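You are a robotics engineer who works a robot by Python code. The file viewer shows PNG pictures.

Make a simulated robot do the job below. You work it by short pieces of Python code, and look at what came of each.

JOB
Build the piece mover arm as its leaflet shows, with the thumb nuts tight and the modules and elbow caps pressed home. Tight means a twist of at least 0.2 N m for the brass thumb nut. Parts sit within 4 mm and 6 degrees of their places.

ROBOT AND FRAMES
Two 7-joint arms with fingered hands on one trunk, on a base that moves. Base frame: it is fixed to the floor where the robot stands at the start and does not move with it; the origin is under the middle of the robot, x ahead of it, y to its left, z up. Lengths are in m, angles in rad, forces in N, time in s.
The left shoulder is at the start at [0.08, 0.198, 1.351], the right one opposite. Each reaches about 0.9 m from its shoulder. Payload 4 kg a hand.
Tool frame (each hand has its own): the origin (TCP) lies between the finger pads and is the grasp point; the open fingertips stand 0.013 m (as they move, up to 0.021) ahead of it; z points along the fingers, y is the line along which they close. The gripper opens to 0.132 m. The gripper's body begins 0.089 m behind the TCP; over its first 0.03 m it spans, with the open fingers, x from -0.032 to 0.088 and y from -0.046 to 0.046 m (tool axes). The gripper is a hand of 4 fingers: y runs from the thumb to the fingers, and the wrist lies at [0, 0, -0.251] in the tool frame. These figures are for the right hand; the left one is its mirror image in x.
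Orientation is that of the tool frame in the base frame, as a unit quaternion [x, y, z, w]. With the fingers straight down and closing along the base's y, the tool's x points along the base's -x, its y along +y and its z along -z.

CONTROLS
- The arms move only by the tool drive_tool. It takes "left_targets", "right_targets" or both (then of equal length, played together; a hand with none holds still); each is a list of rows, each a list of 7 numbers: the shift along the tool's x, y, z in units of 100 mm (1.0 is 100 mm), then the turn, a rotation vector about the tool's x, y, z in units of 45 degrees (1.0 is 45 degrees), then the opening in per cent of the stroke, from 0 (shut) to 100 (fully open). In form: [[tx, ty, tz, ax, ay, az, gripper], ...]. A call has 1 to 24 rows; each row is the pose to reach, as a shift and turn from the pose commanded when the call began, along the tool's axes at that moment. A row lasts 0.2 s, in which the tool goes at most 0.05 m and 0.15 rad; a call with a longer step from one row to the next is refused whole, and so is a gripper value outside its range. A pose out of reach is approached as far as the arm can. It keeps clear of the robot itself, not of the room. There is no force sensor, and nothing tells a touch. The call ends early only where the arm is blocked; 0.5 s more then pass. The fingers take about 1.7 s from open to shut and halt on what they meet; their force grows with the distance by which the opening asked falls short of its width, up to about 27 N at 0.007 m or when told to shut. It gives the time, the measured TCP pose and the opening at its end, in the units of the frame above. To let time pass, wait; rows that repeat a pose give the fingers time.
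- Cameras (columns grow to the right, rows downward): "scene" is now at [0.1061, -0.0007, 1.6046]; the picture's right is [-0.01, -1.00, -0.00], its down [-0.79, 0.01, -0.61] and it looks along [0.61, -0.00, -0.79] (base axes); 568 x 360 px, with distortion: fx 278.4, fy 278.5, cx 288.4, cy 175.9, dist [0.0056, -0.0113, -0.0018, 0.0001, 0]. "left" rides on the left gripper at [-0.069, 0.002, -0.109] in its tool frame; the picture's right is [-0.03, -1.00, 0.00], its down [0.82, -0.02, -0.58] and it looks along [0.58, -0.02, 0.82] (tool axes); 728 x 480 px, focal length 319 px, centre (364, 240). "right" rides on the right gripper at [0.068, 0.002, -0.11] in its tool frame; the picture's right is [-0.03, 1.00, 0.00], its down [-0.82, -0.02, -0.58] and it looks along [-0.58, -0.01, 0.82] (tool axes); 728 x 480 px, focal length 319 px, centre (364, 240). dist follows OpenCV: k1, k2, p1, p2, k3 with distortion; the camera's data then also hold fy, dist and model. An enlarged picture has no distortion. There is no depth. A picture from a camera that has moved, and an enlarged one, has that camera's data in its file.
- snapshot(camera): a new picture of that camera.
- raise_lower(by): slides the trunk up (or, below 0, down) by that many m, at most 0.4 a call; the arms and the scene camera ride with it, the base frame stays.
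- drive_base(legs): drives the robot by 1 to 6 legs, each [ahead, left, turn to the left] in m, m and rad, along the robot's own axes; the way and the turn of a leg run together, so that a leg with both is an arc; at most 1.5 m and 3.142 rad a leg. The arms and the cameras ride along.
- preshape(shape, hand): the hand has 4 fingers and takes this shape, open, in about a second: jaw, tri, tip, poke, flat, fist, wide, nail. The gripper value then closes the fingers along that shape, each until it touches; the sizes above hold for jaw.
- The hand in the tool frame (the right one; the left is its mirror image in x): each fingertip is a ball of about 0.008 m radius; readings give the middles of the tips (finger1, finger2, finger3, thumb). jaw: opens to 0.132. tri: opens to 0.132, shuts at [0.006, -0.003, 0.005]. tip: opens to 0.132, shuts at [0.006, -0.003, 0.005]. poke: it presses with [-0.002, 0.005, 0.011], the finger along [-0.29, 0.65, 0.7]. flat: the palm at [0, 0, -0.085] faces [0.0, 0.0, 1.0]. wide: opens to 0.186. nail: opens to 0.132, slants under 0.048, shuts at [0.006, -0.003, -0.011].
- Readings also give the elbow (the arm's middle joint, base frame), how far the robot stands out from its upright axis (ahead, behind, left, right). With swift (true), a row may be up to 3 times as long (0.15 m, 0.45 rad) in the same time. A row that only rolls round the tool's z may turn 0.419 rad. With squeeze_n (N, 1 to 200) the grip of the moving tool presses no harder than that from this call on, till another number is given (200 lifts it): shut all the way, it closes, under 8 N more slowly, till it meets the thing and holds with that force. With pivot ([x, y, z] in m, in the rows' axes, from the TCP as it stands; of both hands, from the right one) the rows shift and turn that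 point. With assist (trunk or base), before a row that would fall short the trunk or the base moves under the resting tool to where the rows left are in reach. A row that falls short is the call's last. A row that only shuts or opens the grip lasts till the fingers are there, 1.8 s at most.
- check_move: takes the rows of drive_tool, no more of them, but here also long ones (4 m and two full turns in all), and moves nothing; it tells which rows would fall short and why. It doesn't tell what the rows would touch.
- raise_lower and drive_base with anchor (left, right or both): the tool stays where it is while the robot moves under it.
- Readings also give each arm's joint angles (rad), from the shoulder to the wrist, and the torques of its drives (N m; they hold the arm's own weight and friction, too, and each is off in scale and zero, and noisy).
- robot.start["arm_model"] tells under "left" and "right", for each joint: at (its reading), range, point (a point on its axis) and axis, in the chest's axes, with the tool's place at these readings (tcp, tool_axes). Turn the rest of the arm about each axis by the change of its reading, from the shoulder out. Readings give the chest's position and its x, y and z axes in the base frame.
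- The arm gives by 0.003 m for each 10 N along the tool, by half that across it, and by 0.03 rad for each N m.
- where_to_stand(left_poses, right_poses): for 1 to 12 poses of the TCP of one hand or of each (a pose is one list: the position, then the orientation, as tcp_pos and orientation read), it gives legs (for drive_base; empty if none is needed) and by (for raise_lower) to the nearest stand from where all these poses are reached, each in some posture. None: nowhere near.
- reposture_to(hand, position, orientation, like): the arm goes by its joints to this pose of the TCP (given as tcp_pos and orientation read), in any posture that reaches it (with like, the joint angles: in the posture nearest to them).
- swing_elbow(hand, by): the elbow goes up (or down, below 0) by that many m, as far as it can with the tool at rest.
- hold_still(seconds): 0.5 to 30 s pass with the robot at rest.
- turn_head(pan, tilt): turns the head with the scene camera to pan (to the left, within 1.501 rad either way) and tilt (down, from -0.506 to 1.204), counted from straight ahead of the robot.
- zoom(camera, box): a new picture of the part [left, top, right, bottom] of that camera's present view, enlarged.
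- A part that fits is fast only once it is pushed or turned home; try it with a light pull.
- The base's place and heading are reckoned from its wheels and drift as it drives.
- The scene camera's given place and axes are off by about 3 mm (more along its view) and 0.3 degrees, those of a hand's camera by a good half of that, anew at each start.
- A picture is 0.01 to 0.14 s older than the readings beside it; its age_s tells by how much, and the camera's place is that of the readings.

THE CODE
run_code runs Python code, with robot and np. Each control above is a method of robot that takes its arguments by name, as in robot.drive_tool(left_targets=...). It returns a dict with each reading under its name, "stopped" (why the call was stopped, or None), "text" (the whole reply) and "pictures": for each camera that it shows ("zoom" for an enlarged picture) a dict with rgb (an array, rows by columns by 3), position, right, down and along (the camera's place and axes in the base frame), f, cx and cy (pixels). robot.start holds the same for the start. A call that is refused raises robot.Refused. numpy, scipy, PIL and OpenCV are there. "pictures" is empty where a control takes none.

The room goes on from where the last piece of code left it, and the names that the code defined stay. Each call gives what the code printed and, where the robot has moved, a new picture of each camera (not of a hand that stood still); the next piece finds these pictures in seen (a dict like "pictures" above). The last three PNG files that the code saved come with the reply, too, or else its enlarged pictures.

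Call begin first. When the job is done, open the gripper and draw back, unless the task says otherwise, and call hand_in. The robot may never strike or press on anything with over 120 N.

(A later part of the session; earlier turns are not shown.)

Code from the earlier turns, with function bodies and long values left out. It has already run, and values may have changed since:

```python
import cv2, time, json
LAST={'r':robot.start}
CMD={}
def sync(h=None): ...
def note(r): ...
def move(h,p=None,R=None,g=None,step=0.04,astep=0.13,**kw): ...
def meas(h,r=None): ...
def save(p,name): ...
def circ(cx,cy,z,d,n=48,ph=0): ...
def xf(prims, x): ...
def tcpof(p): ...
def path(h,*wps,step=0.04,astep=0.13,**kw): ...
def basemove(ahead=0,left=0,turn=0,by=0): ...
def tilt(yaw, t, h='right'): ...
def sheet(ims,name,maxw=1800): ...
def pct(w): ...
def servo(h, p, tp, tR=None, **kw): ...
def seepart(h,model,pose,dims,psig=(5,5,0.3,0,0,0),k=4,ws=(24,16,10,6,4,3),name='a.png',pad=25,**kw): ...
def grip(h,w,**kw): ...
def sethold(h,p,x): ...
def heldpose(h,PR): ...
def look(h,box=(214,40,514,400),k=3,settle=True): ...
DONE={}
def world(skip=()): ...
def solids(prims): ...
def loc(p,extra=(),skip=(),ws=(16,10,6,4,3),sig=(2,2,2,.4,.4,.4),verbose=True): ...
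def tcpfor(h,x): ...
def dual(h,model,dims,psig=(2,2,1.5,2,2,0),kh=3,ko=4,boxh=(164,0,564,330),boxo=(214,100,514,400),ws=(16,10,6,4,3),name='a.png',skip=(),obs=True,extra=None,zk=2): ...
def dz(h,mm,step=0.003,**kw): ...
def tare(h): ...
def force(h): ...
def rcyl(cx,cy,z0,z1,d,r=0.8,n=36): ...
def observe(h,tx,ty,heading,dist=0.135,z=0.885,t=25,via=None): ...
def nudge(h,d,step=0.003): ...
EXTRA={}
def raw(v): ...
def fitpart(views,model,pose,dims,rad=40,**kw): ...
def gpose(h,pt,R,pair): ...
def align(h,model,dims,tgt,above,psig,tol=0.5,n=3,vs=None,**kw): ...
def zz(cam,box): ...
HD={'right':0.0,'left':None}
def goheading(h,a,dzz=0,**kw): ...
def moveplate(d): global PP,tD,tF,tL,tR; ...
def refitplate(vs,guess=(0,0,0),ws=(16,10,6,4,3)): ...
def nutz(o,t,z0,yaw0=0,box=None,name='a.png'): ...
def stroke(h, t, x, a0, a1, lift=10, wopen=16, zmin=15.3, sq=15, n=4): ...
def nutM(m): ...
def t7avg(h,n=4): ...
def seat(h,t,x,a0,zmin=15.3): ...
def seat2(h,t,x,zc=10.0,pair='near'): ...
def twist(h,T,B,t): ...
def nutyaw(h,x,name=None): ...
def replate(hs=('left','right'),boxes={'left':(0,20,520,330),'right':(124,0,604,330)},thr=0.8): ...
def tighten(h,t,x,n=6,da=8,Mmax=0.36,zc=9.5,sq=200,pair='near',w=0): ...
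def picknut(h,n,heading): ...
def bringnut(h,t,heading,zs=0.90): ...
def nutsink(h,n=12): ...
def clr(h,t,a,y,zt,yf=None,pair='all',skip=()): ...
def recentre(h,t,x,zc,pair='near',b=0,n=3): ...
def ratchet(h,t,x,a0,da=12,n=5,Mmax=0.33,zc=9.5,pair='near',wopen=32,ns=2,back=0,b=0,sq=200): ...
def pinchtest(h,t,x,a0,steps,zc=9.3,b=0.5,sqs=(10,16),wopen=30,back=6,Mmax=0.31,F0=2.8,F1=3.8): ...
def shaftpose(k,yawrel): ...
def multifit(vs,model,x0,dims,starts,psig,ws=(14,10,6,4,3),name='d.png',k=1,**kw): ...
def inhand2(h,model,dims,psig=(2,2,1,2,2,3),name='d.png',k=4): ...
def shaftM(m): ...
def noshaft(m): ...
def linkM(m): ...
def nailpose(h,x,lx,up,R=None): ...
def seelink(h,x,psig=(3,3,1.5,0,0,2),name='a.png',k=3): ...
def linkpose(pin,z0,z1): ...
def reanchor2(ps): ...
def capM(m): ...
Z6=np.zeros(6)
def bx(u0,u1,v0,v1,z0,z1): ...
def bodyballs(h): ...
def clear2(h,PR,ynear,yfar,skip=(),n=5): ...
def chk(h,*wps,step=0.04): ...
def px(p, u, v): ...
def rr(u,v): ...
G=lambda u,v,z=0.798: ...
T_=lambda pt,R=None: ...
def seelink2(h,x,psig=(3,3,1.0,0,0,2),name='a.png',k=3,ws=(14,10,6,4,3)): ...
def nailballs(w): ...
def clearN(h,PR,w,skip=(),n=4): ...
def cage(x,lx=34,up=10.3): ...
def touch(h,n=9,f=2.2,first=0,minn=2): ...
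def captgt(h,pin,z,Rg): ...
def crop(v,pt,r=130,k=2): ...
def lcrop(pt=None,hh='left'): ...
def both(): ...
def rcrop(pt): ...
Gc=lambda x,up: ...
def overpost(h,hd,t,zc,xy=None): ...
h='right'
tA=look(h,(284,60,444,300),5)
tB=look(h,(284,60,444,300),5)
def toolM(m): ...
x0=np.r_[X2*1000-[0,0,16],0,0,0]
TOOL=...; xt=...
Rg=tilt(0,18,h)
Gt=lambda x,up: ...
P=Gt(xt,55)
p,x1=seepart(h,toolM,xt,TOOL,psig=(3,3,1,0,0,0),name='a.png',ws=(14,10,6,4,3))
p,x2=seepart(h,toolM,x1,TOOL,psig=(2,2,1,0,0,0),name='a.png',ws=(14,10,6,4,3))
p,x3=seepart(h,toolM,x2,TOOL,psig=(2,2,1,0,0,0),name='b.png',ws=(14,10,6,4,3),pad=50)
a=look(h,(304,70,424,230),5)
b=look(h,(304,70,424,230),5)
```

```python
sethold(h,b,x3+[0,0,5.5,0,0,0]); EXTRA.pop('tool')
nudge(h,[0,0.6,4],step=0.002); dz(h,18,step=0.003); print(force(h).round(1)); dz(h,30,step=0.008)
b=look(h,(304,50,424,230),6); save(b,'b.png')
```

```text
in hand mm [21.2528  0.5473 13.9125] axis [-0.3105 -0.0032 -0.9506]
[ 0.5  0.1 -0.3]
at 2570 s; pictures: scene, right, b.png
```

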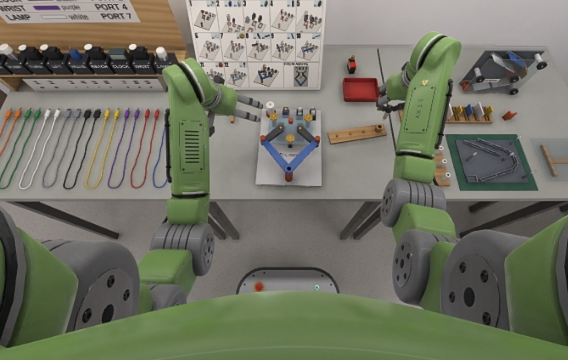

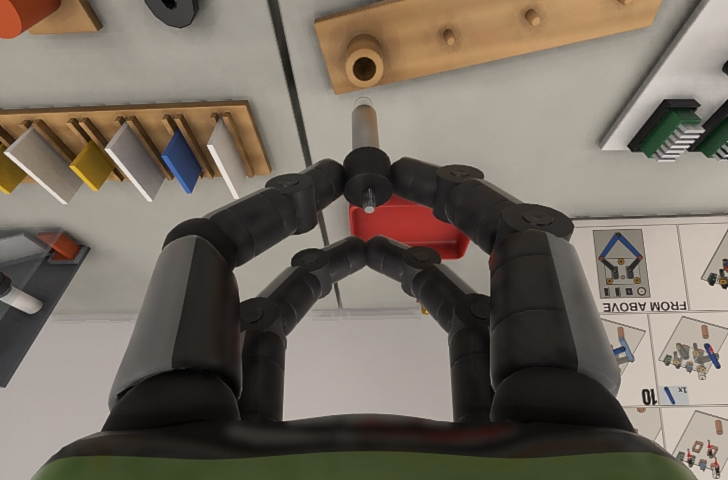

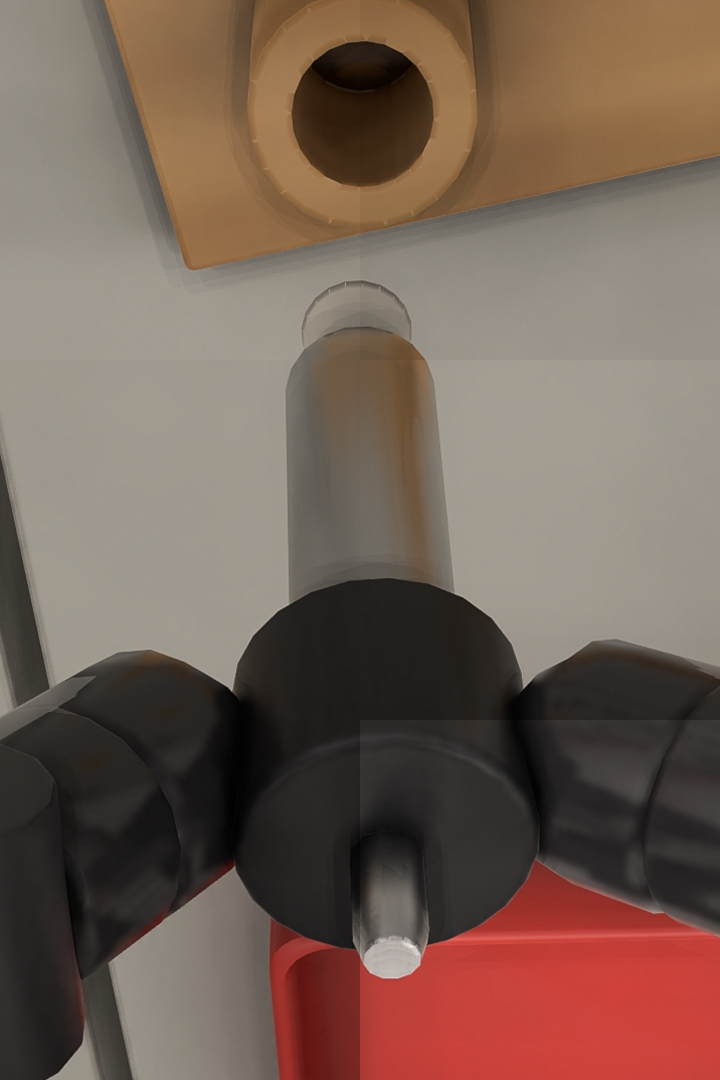

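```python
def toolM(m): return [('hull',rcyl(0,0,0,m['h'],m['d'],0.8)),('hull',rcyl(0,0,-m['L'],0.2,m['ds'],0.5)),('hull',rcyl(0,0,m['h']-0.2,m['h']+m['hn'],m['dn'],0.8)),('hull',np.vstack([circ(0,0,-m['Lc'],m['dc'],24),circ(0,0,-m['Lc']+0.5,m['dc'],24),circ(0,0,-m['Lc']+4,4,24)]))]
TOOL.update(L=35.,Lc=44.,dc=9.5,hn=8.6)
dz(h,42,step=0.012); move(h,[0.19,-0.17,CMD[h][0][2]],step=0.025)
basemove(ahead=-0.04)
observe('left',0.075,0.012,-90,dist=0.16,z=0.885,t=28); HD['left']=-90
qs=reanchor2([look('left',(124,60,604,420),2)]); sync()
tgt=np.r_[60.7,12.1,860.7,0,0,heldpose(h,CMD[h])[5]]; print(tgt)
P,R=tcpfor(h,tgt+[0,0,65,0,0,0]); path(h,([P[0],P[1],CMD[h][0][2]],R,None),step=0.025); move(h,P-[0,0,0.008],step=0.006)
x0=heldpose(h,CMD[h]); pr=xf(toolM(TOOL),x0)
KT=dict(boxh=(164,0,564,330),boxo=(264,190,464,400),ko=5,kh=4,ws=(10,6,4,3),zk=1)
vs=[loc(look(h,KT['boxh'],4),pr),loc(look('left',KT['boxo'],5,settle=False),pr)]
x0=heldpose(h,tcpof(vs[0]))
x,TOOL2=fitpart(vs,toolM,x0,TOOL,psig=(2,2,2,3,3,0),dsig=dict(L=3,Lc=3,dc=1.5,ds=.5),csig=(0,0),rad=0,ws=(16,10,6,4,3),name='a.png',k=1)
```

```text
base in T [-0.4096  0.0089  0.    ] 0.6662438837220819 chest z 1.3262
fit: n 527 inl 0.83 med 0.58 |   cam left corr [-0.24  1.39 -0.3   0.11 -0.02  0.  ] sd [0.51 0.44 0.3  0.09 0.1  0.07]
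shift [[-0.2766 -0.2464  1.1693]] [[ 0.1052  0.0094 -0.0252]]
[ 60.7     12.1    860.7      0.       0.       0.1474]
fit: n 845 inl 0.71 med 0.47 |   cam right corr [ 0.62  2.15  1.53  0.4  -0.17 -0.24] sd [0.11 0.16 0.08 0.04 0.03 0.02]
fit: n 616 inl 0.72 med 0.40 |   cam left corr [ 0.74 -0.98 -1.43 -0.22 -0.11 -0.04] sd [0.43 0.22 0.27 0.04 0.08 0.04]
fit: n 445 inl 0.76 med 0.34 | pose [ 61.05  13.46 920.48  -1.74   0.69   0.26] sd [0.05 0.02 0.08 0.06 0.13 0.  ] {'h': 15.39, 'd': 19.88, 'L': 35.22, 'ds': 11.84, 'hn': 8.6, 'dn': 4.76, 'Lc': 43.84, 'dc': 9.0}
at 2583 s; pictures: scene, right, left, a.png
```

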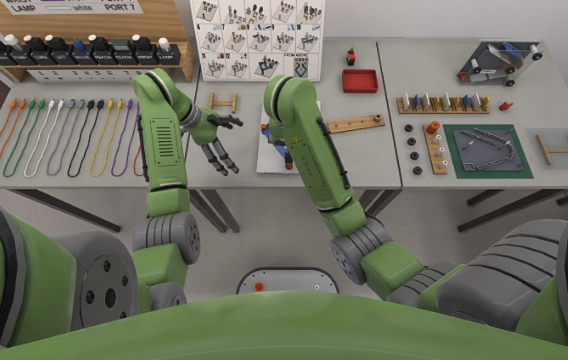

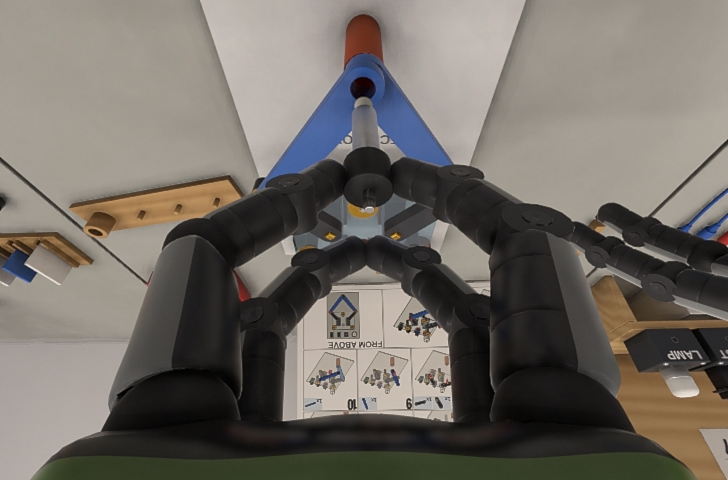

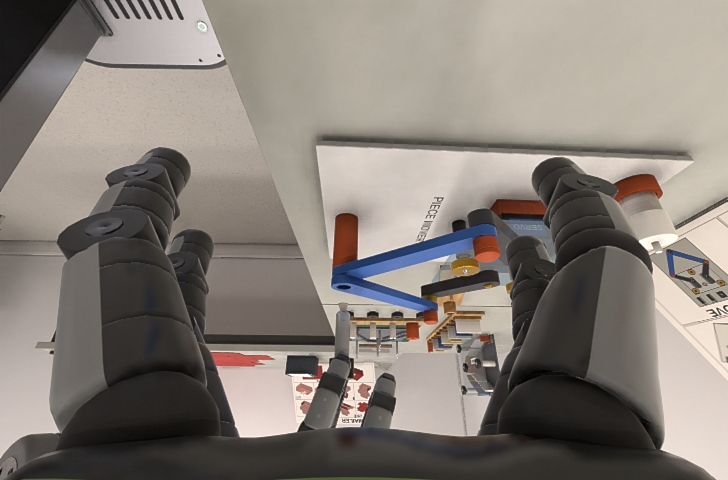

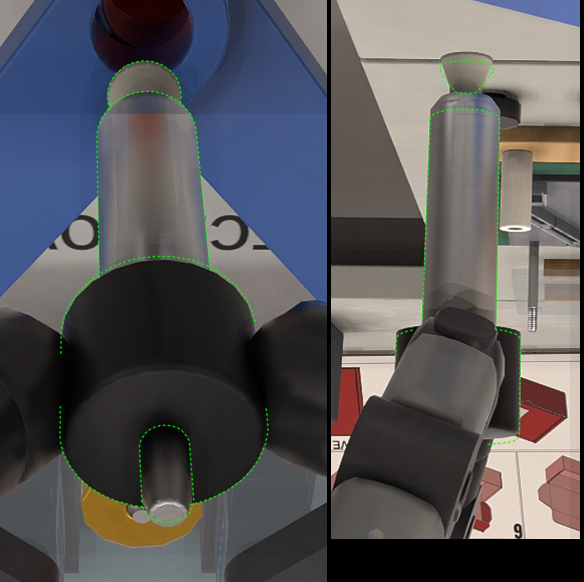

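```python
def toolM(m): return [('hull',rcyl(0,0,0,m['h'],m['d'],0.8)),('hull',np.vstack([circ(0,0,0.2,m['ds'],36),circ(0,0,-m['L'],m['ds'],36),circ(0,0,-m['L']-2,m['ds']-4,36)])),('hull',rcyl(0,0,m['h']-0.2,m['h']+m['hn'],m['dn'],0.8)),('hull',np.vstack([circ(0,0,-m['Lc'],m['dc'],24),circ(0,0,-m['Lc']+0.5,m['dc'],24),circ(0,0,-m['Lc']+7,5,24)]))]
TOOL.update(L=35.,ds=11.9,Lc=44.,dc=9.0)
x,TOOL=fitpart(vs,toolM,x+[0.3,0,-0.8,0,0,0],TOOL,psig=(1,1,1,1,1,0),dsig=dict(L=1,Lc=1,dc=.5,ds=.2,h=.5,d=.2),csig=(0,0),rad=0,ws=(10,6,4,3),name='b.png',k=1); sethold(h,vs[0],x)
tgt=np.r_[60.85,12.55,860.7,0,0,x[5]]
vs,x=align(h,toolM,TOOL,tgt,47.5,(1,1,1,1,1,0),tol=0.4,n=4,vs=vs,**KT)
```

```text
fit: n 446 inl 0.82 med 0.29 | pose [ 61.09  13.47 920.82  -1.73   0.85   0.26] sd [0.05 0.02 0.11 0.05 0.14 0.  ] {'h': 15.07, 'd': 19.74, 'L': 34.99, 'ds': 11.84, 'hn': 8.6, 'dn': 4.76, 'Lc': 44.07, 'dc': 8.99}
in hand mm [21.654   2.0968 10.7411] axis [-0.3164  0.0236 -0.9483]
fit: n 834 inl 0.71 med 0.50 |   cam right corr [ 0.63  1.75  1.28  0.32 -0.23 -0.3 ] sd [0.11 0.13 0.07 0.03 0.02 0.02]
fit: n 608 inl 0.73 med 0.37 |   cam left corr [ 0.78 -0.99 -1.43 -0.22 -0.11 -0.04] sd [0.43 0.22 0.27 0.04 0.08 0.04]
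coarse [ 0.5  0.1 -1.3] [0.78, 0.81] fit: n 437 inl 0.82 med 0.32 | pose [ 60.65  12.39 908.19  -0.23  -0.29   0.27] sd [0.04 0.02 0.06 0.06 0.08 0.  ] 
in hand mm [21.6446  2.0915 10.7799] axis [-0.3171  0.0234 -0.9481]
>> to target [-0.2  -0.16 47.49 -0.23 -0.29  0.01]
at 2585 s; pictures: scene, right, b.png, a.png
```

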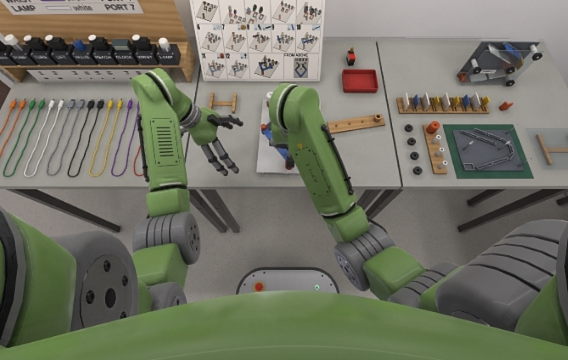

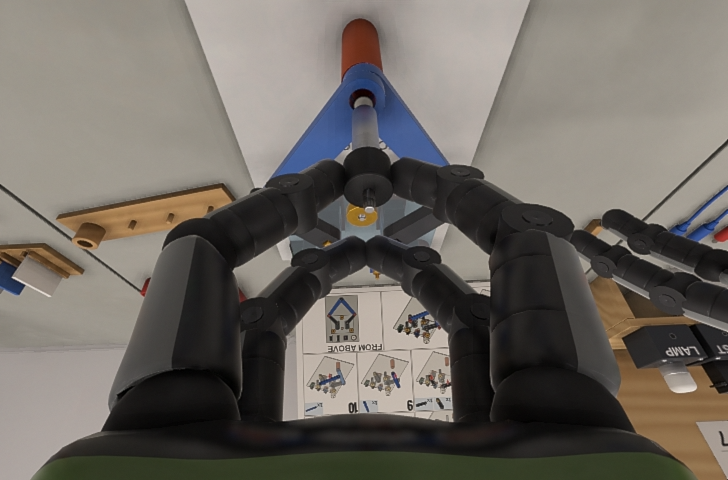

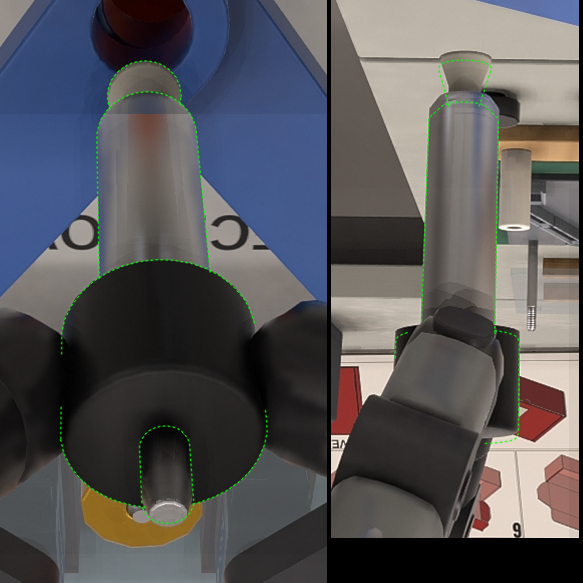

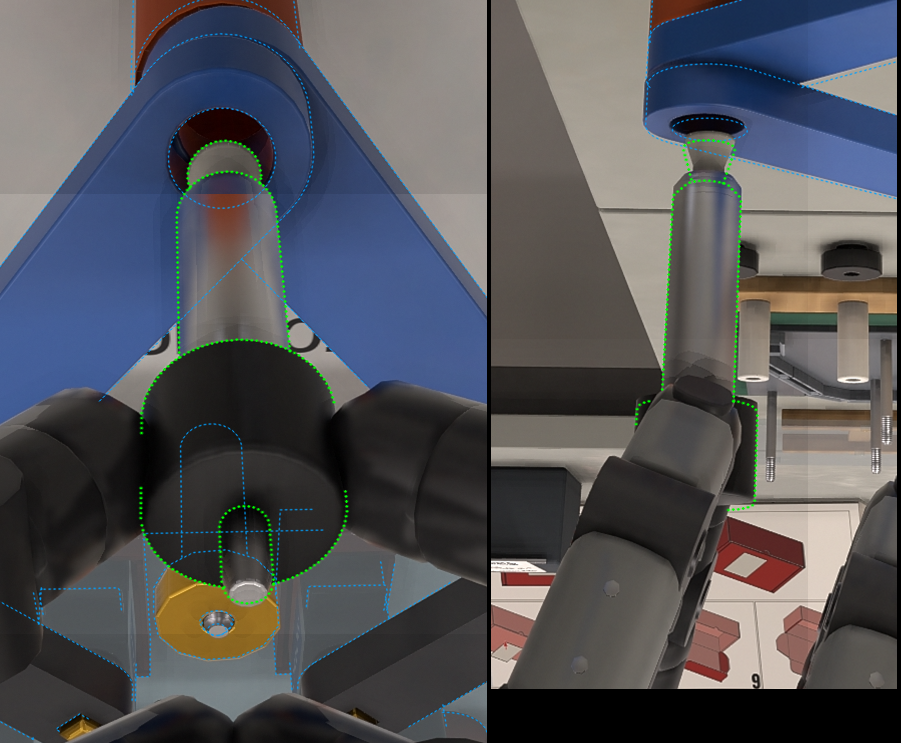

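```python
tgt[5]=x[5]-40; print(clear2(h,tcpfor(h,tgt),17,6,n=4))
dz(h,6); P,R=tcpfor(h,tgt+[0,0,53.5,0,0,0]); off=CMD[h][0]-tcpof(vs[0])[0]-[0,0,0.006]; dR=tcpof(vs[0])[1]*CMD[h][1].inv()
wps=[]
for k in np.linspace(0,1,7)[1:]:
    P,R=tcpfor(h,np.r_[tgt[:2],tgt[2]+53.5,0,0,x[5]-40*k]); wps.append((P+off,dR.inv()*R,None))
path(h,*wps); HD['right']=-40
vs,x=dual(h,toolM,TOOL,psig=(1,1,1,1,1,0),**KT); print((x-tgt).round(2)); tgt[5]=x[5]
vs,x=align(h,toolM,TOOL,tgt,47.5,(1,1,1,1,1,0),tol=0.4,n=4,vs=vs,**KT)
```

```text
{'f:lkB': 0.1, 'f:lkA': 5.2, 'f:post': 13.8, 'f:deckplate': 52.1}
fit: n 1100 inl 0.65 med 0.64 |   cam right corr [ 0.79 -0.9   1.06 -0.24 -0.09 -0.34] sd [0.12 0.14 0.07 0.03 0.03 0.02]
fit: n 616 inl 0.72 med 0.39 |   cam left corr [ 0.75 -1.01 -1.42 -0.22 -0.11 -0.04] sd [0.44 0.22 0.26 0.04 0.08 0.04]
coarse [-0.1  0.1  0.2] [0.8, 0.72] fit: n 491 inl 0.86 med 0.36 | pose [ 60.21  12.68 913.01  -0.13  -0.32 -39.53] sd [0.03 0.03 0.05 0.07 0.07 0.  ] 
in hand mm [21.759   2.0908 10.5158] axis [-0.3162  0.023  -0.9484]
[-0.64  0.13 52.31 -0.13 -0.32  0.19]
fit: n 1036 inl 0.65 med 0.62 |   cam right corr [ 1.36 -0.45  0.76 -0.08 -0.02 -0.31] sd [0.11 0.12 0.07 0.03 0.02 0.02]
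fit: n 612 inl 0.72 med 0.39 |   cam left corr [ 0.74 -1.   -1.41 -0.22 -0.11 -0.03] sd [0.43 0.22 0.26 0.04 0.08 0.04]
coarse [ 0.2 -0.2 -0.6] [0.8, 0.73] fit: n 486 inl 0.84 med 0.35 | pose [ 61.04  12.49 908.66   0.5    0.38 -39.46] sd [0.04 0.04 0.06 0.07 0.06 0.  ] 
in hand mm [21.6359  2.0824 10.8447] axis [-0.318   0.0229 -0.9478]
>> to target [ 0.19 -0.06 47.96  0.5   0.38  0.07]
at 2590 s; pictures: scene, right, a.png
```

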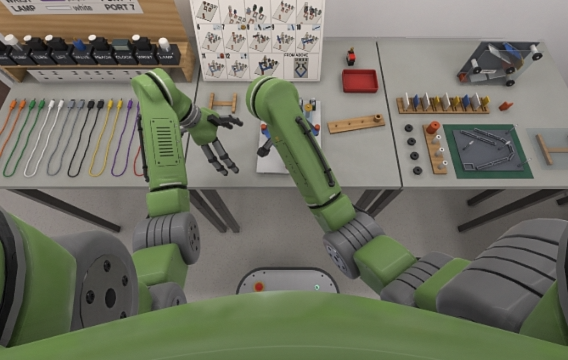

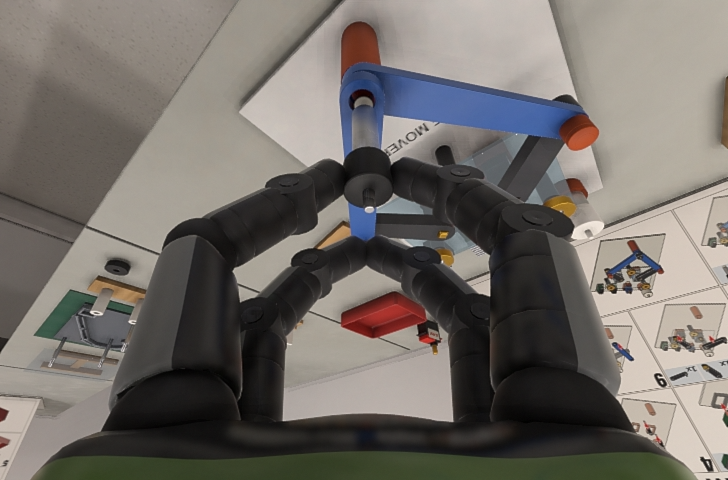

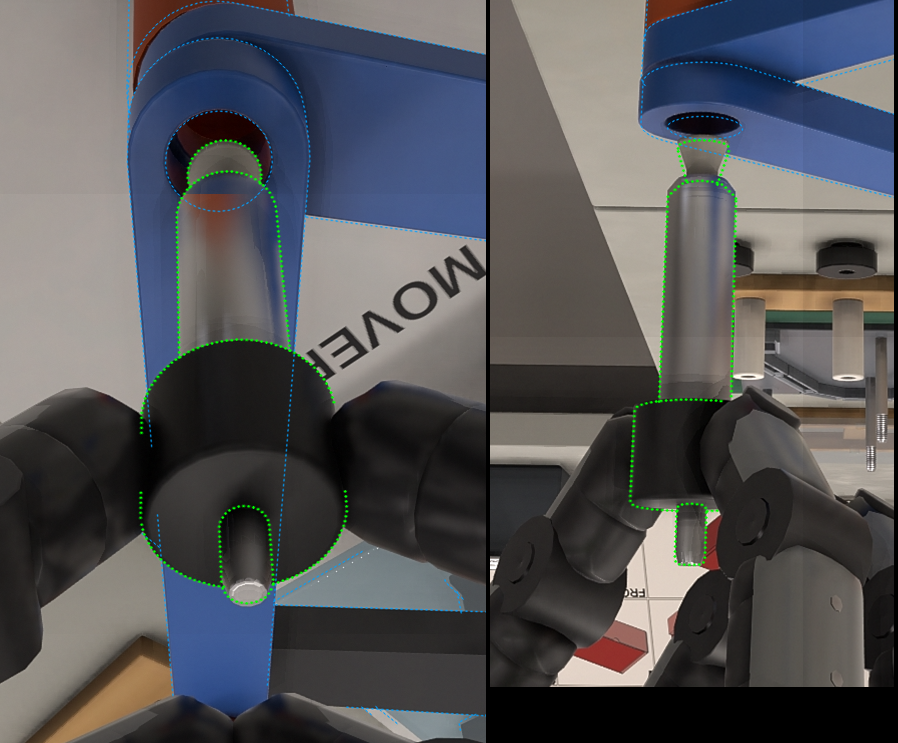

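```python
note(robot.hold_still(seconds=0.5)); tare(h); done=0
for i in range(21):
    dz(h,-1.5,tol=0.02); done+=1.5; F=force(h); e=(meas(h)[0]-CMD[h][0])*1000; print('%.1f:%s lag%.1f'%(done,F.round(1),e[2]),end=' | ')
    if F[2]>2.2 and e[2]>1.5: break
print(); vs,x=dual(h,toolM,TOOL,psig=(1,1,2,2,2,0),**KT); print((x-tgt).round(2))
```

```text
1.5:[-1.6 -0.8  0.7] lag1.6 | 3.0:[-1.7 -1.   0.6] lag-0.2 | 4.5:[-1.5 -0.8  0.3] lag-0.3 | 6.0:[-1.  -0.6  0.2] lag-0.2 | 7.5:[-1.5 -0.7  0.4] lag-0.0 | 9.0:[-1.8 -0.7  0.8] lag0.5 | 10.5:[-1.3 -1.   0.3] lag0.2 | 12.0:[-0.1 -0.4 -0.8] lag-0.3 | 13.5:[-0.9 -0.6 -0.1] lag0.1 | 15.0:[-1.5 -1.   0.9] lag0.2 | 16.5:[-0.6 -0.5 -0.3] lag0.4 | 18.0:[ 0.1  0.3 -0.3] lag0.1 | 19.5:[-0.7 -0.4  0.6] lag0.7 | 21.0:[ 1.5  0.6 -1.4] lag-0.9 | 22.5:[-0.9 -0.7 -0.1] lag0.2 | 24.0:[-0.1 -0.2 -1. ] lag0.5 | 25.5:[-1.5 -1.1  0.4] lag1.9 | 27.0:[-0.5 -0.5 -0.9] lag0.5 | 28.5:[-0.   0.1 -0.4] lag1.2 | 30.0:[-0.  -0.1 -0.3] lag0.8 | 31.5:[-1.2 -0.8  1.2] lag0.6 | 
fit: n 893 inl 0.62 med 0.79 |   cam right corr [-0.5  -1.05  1.11 -0.31  0.21 -0.36] sd [0.11 0.15 0.1  0.04 0.03 0.02]
fit: n 600 inl 0.71 med 0.45 |   cam left corr [ 0.69 -1.05 -1.4  -0.24 -0.1  -0.04] sd [0.44 0.22 0.27 0.04 0.08 0.04]
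coarse [-0.2 -0.   0.5] [0.7, 0.74] fit: n 293 inl 0.80 med 0.38 | pose [ 60.34  12.46 876.66   0.56  -0.23 -39.34] sd [0.05 0.05 0.08 0.24 0.22 0.  ] 
in hand mm [21.5798  1.9491 10.9461] axis [-0.3143  0.0166 -0.9492]
[-0.51 -0.09 15.96  0.56 -0.23  0.2 ]
at 2602 s; pictures: scene, right, a.png
```

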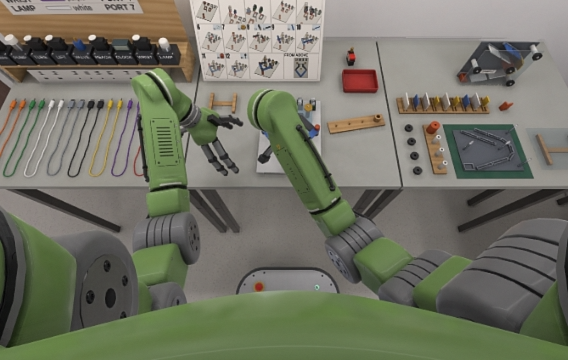

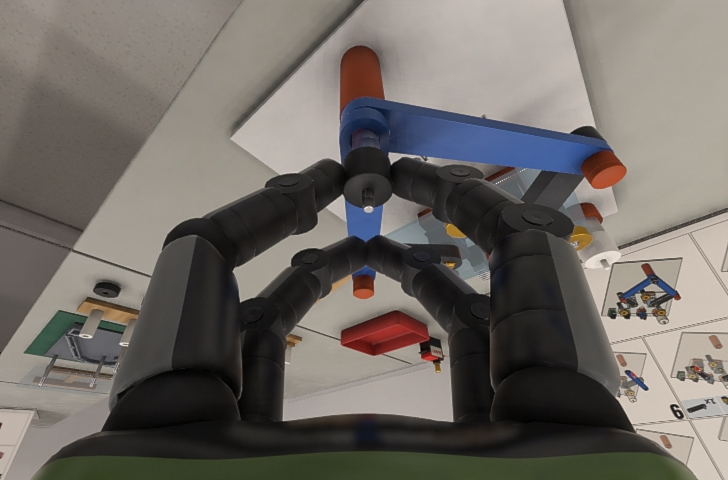

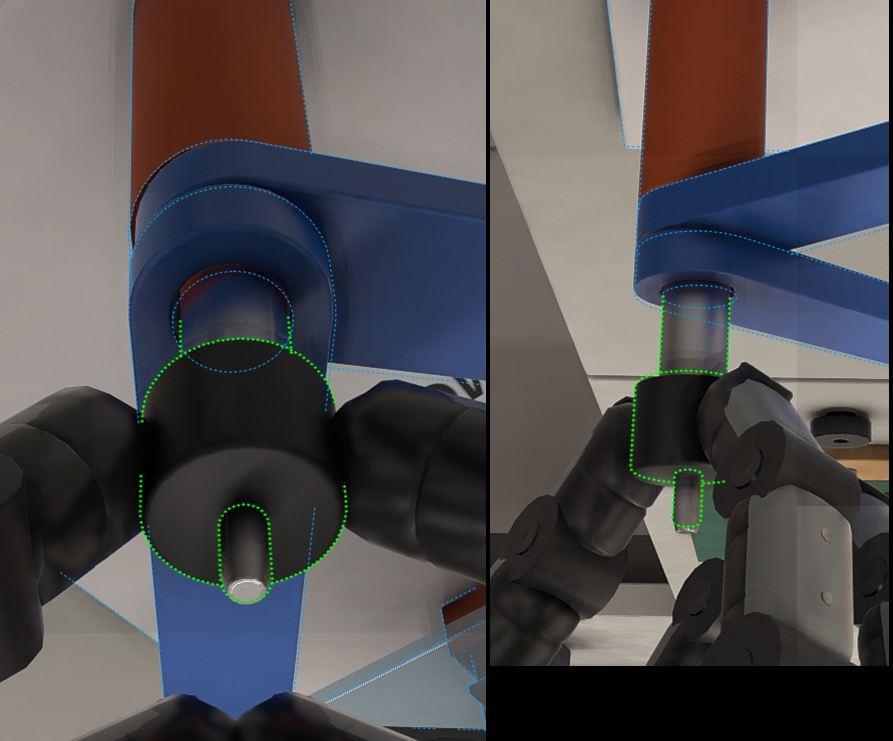

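```python
done=0
for s in [2]*6+[1]*5:
    dz(h,-s,tol=0.02); done+=s
    if s==1: note(robot.hold_still(seconds=0.5))
    F=force(h); e=(meas(h)[0]-CMD[h][0])*1000; print('%.1f:%s lag%.1f'%(done,F.round(1),e[2]),end=' | ')
    if F[2]>2.2 and e[2]>1.0: break
print(); v1=look('left',(284,220,424,370),6); save(v1,'b.png')
```

```text
2.0:[ 0.1 -0.1 -1.2] lag1.2 | 4.0:[-0.5 -0.4 -0.1] lag0.4 | 6.0:[-0.5 -0.2 -0.1] lag-0.3 | 8.0:[-1.  -0.5  0.5] lag0.3 | 10.0:[-0.5  0.   0.5] lag0.2 | 12.0:[-0.3 -0.1  0.1] lag1.8 | 13.0:[ 0.  -0.1 -0.4] lag1.0 | 14.0:[ 0.9  0.4 -1.4] lag1.0 | 15.0:[ 0.  -0.1 -0.3] lag2.2 | 16.0:[0.1 0.2 0.2] lag1.5 | 17.0:[ 0.3  0.1 -0.3] lag0.4 |
at 2611 s; pictures: scene, right, b.png
```

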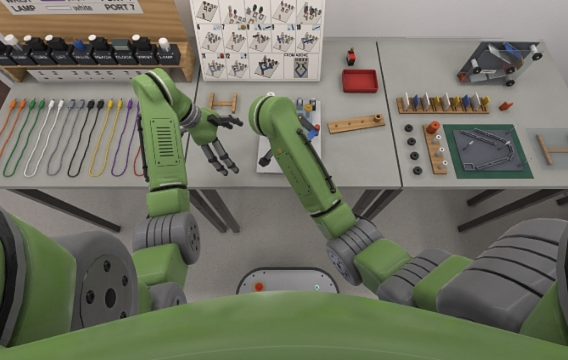

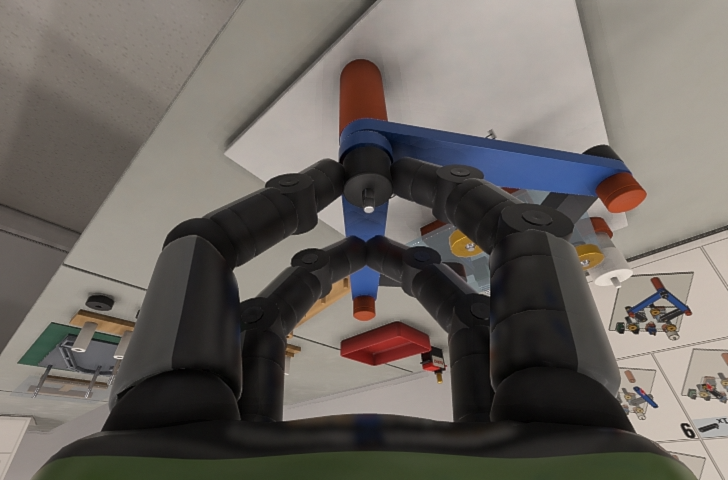

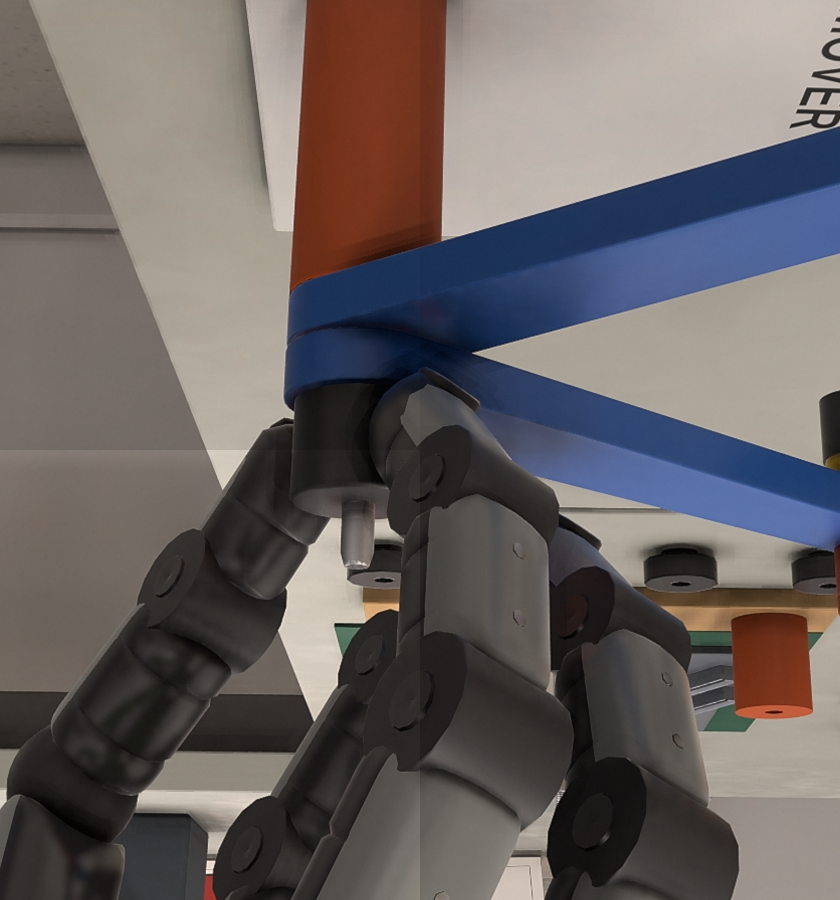

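```python
print(grip(h,32,squeeze_n=200)); dz(h,15,step=0.003); dz(h,30,step=0.008)
x0=np.r_[60.6,12.3,860.7,0,0,0]; pr=xf(toolM(TOOL),x0)
vs=[loc(look(h,KT['boxh'],4),pr),loc(look('left',(264,190,464,400),5,settle=False),pr)]
xT,_=fitpart(vs,toolM,x0,TOOL,psig=(1,1,1.5,2,2,0),dsig=0,csig=(0,0),rad=0,ws=(10,6,4,3),name='a.png',k=1)
v1=look('left',(284,220,424,370),6); save(v1,'b.png'); DONE['tool']=(toolM,TOOL,xT)
```

```text
0.0331
fit: n 1080 inl 0.76 med 0.67 |   cam right corr [ 0.52  0.77  0.28  0.12 -0.01 -0.33] sd [0.11 0.12 0.08 0.03 0.03 0.02]
fit: n 580 inl 0.71 med 0.43 |   cam left corr [ 0.7  -1.19 -1.44 -0.25 -0.1  -0.02] sd [0.43 0.22 0.26 0.04 0.08 0.04]
fit: n 265 inl 0.84 med 0.46 | pose [ 60.66  12.54 860.32   0.05   1.36   0.  ] sd [0.07 0.08 0.1  0.36 0.33 0.  ]
at 2617 s; pictures: scene, right, a.png, b.png
```

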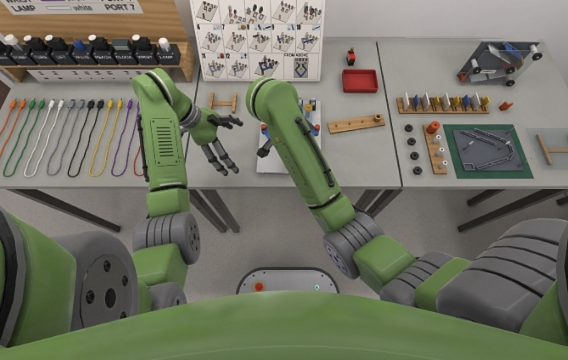

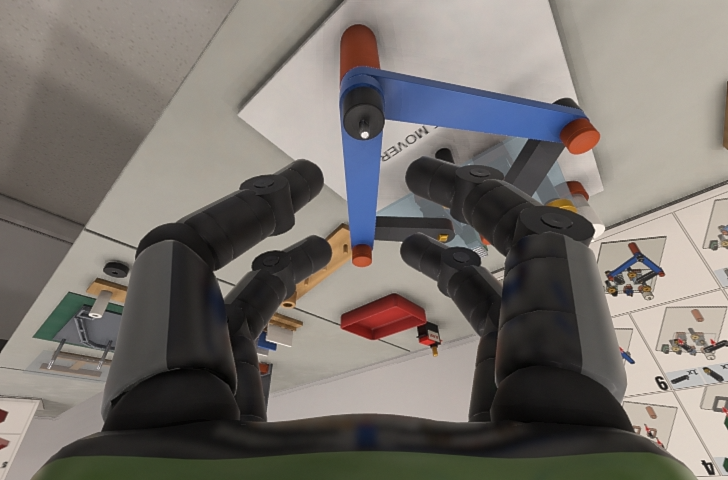

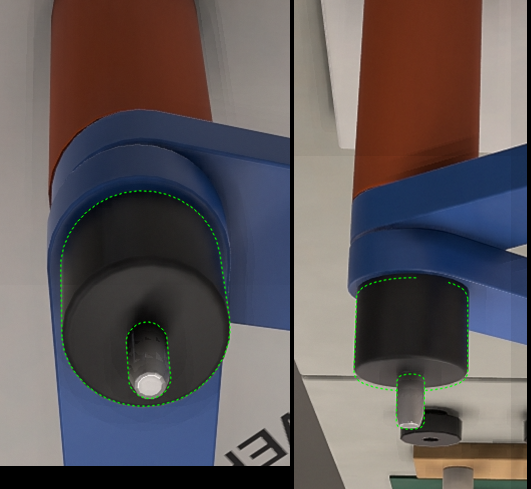

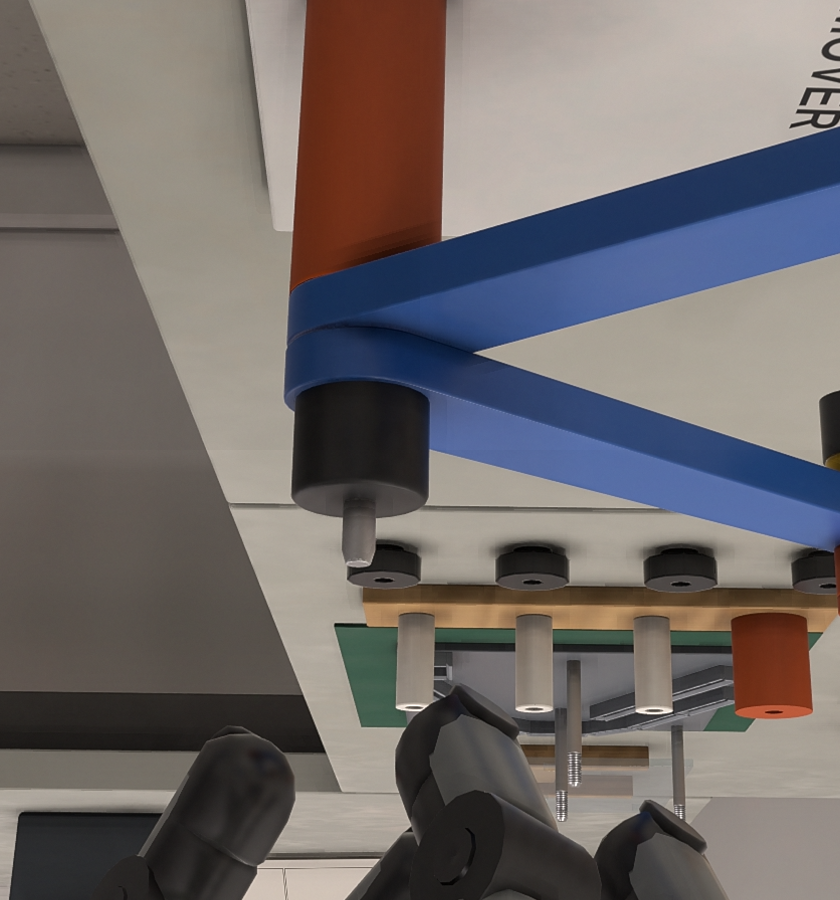

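```python
path('right',(CMD['right'][0]*[1,1,0]+[0,0,0.935],None,100),([0.13,-0.12,0.935],tilt(25,15,'right'),None),([0.16,-0.18,0.93],tilt(85,22,'right'),None),([0.165,-0.19,0.905],None,None),step=0.03); HD['right']=85
observe('left',0.175,0.02,-88,dist=0.19,z=0.905,t=22)
vs=[loc(look('right',(164,100,564,380),4)),loc(look('left',(164,100,564,380),4,settle=False))]
res={}
for k in ['crL','crR','lkA','lkB','capL','capR']:
    m,d,x0=DONE[k]; vv=[]
    for v in vs:
        w=dict(v); w['occ']=v['own']+solids(world((k,))); vv.append(w)
    res[k],_=fitpart(vv,m,x0,d,psig=(1,1,1.5,2,2,1 if 'cap' not in k else 0),dsig=0,csig=(0,0),rad=0,ws=(8,6,4,3),name=None); print('   ',k,(res[k]-x0).round(2))
save(cv2.rotate(vs[0]['rgb'],cv2.ROTATE_180),'a.png'); save(cv2.rotate(vs[1]['rgb'],cv2.ROTATE_180),'b.png')
```

```text
fit: n 1688 inl 0.80 med 0.56 |   cam right corr [-1.85  1.76 -0.22  0.33  0.16  0.  ] sd [0.25 0.17 0.09 0.03 0.04 0.02]
fit: n 1634 inl 0.83 med 0.56 |   cam left corr [ 0.32  1.99 -1.02  0.23 -0.03 -0.07] sd [0.22 0.17 0.1  0.03 0.03 0.02]
fit: n 271 inl 0.95 med 0.18 | pose [207.35  37.79 831.53  -1.6    0.37 133.04] sd [0.11 0.13 0.07 0.33 0.36 0.15] 
    crL [-0.43  0.24  0.    0.08 -0.26 -0.48]
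fit: n 315 inl 0.91 med 0.24 | pose [ 205.45  -22.24  831.57    1.43    0.17 -136.68] sd [0.11 0.12 0.07 0.34 0.33 0.14] 
    crR [-0.28  0.09  0.01  0.16  0.02  0.17]
fit: n 327 inl 0.81 med 0.16 | pose [ 159.56   88.55  842.47   -1.63   -0.41 -142.19] sd [0.12 0.15 0.08 0.3  0.24 0.09] 
    lkA [ 0.31 -0.33  0.6   0.37  0.01 -0.03]
fit: n 362 inl 0.80 med 0.22 | pose [154.84 -70.16 850.73   1.19  -0.27 138.8 ] sd [0.11 0.15 0.08 0.25 0.23 0.09] 
    lkB [-0.    0.04 -0.13  0.76 -0.76 -0.02]
fit: n 96 inl 0.82 med 0.38 | pose [159.63  89.64 850.64  -0.39  -0.08   0.  ] sd [0.15 0.37 0.14 1.59 1.15 0.  ] 
    capL [ 0.03  0.24 -0.36 -0.39 -0.08  0.  ]
fit: n 97 inl 0.88 med 0.29 | pose [154.54 -71.04 858.85   1.03   0.07   0.  ] sd [0.14 0.37 0.13 1.46 1.07 0.  ] 
    capR [ 0.24 -0.64 -0.15  1.03  0.07  0.  ]
at 2624 s; pictures: scene, right, left, a.png, b.png
```

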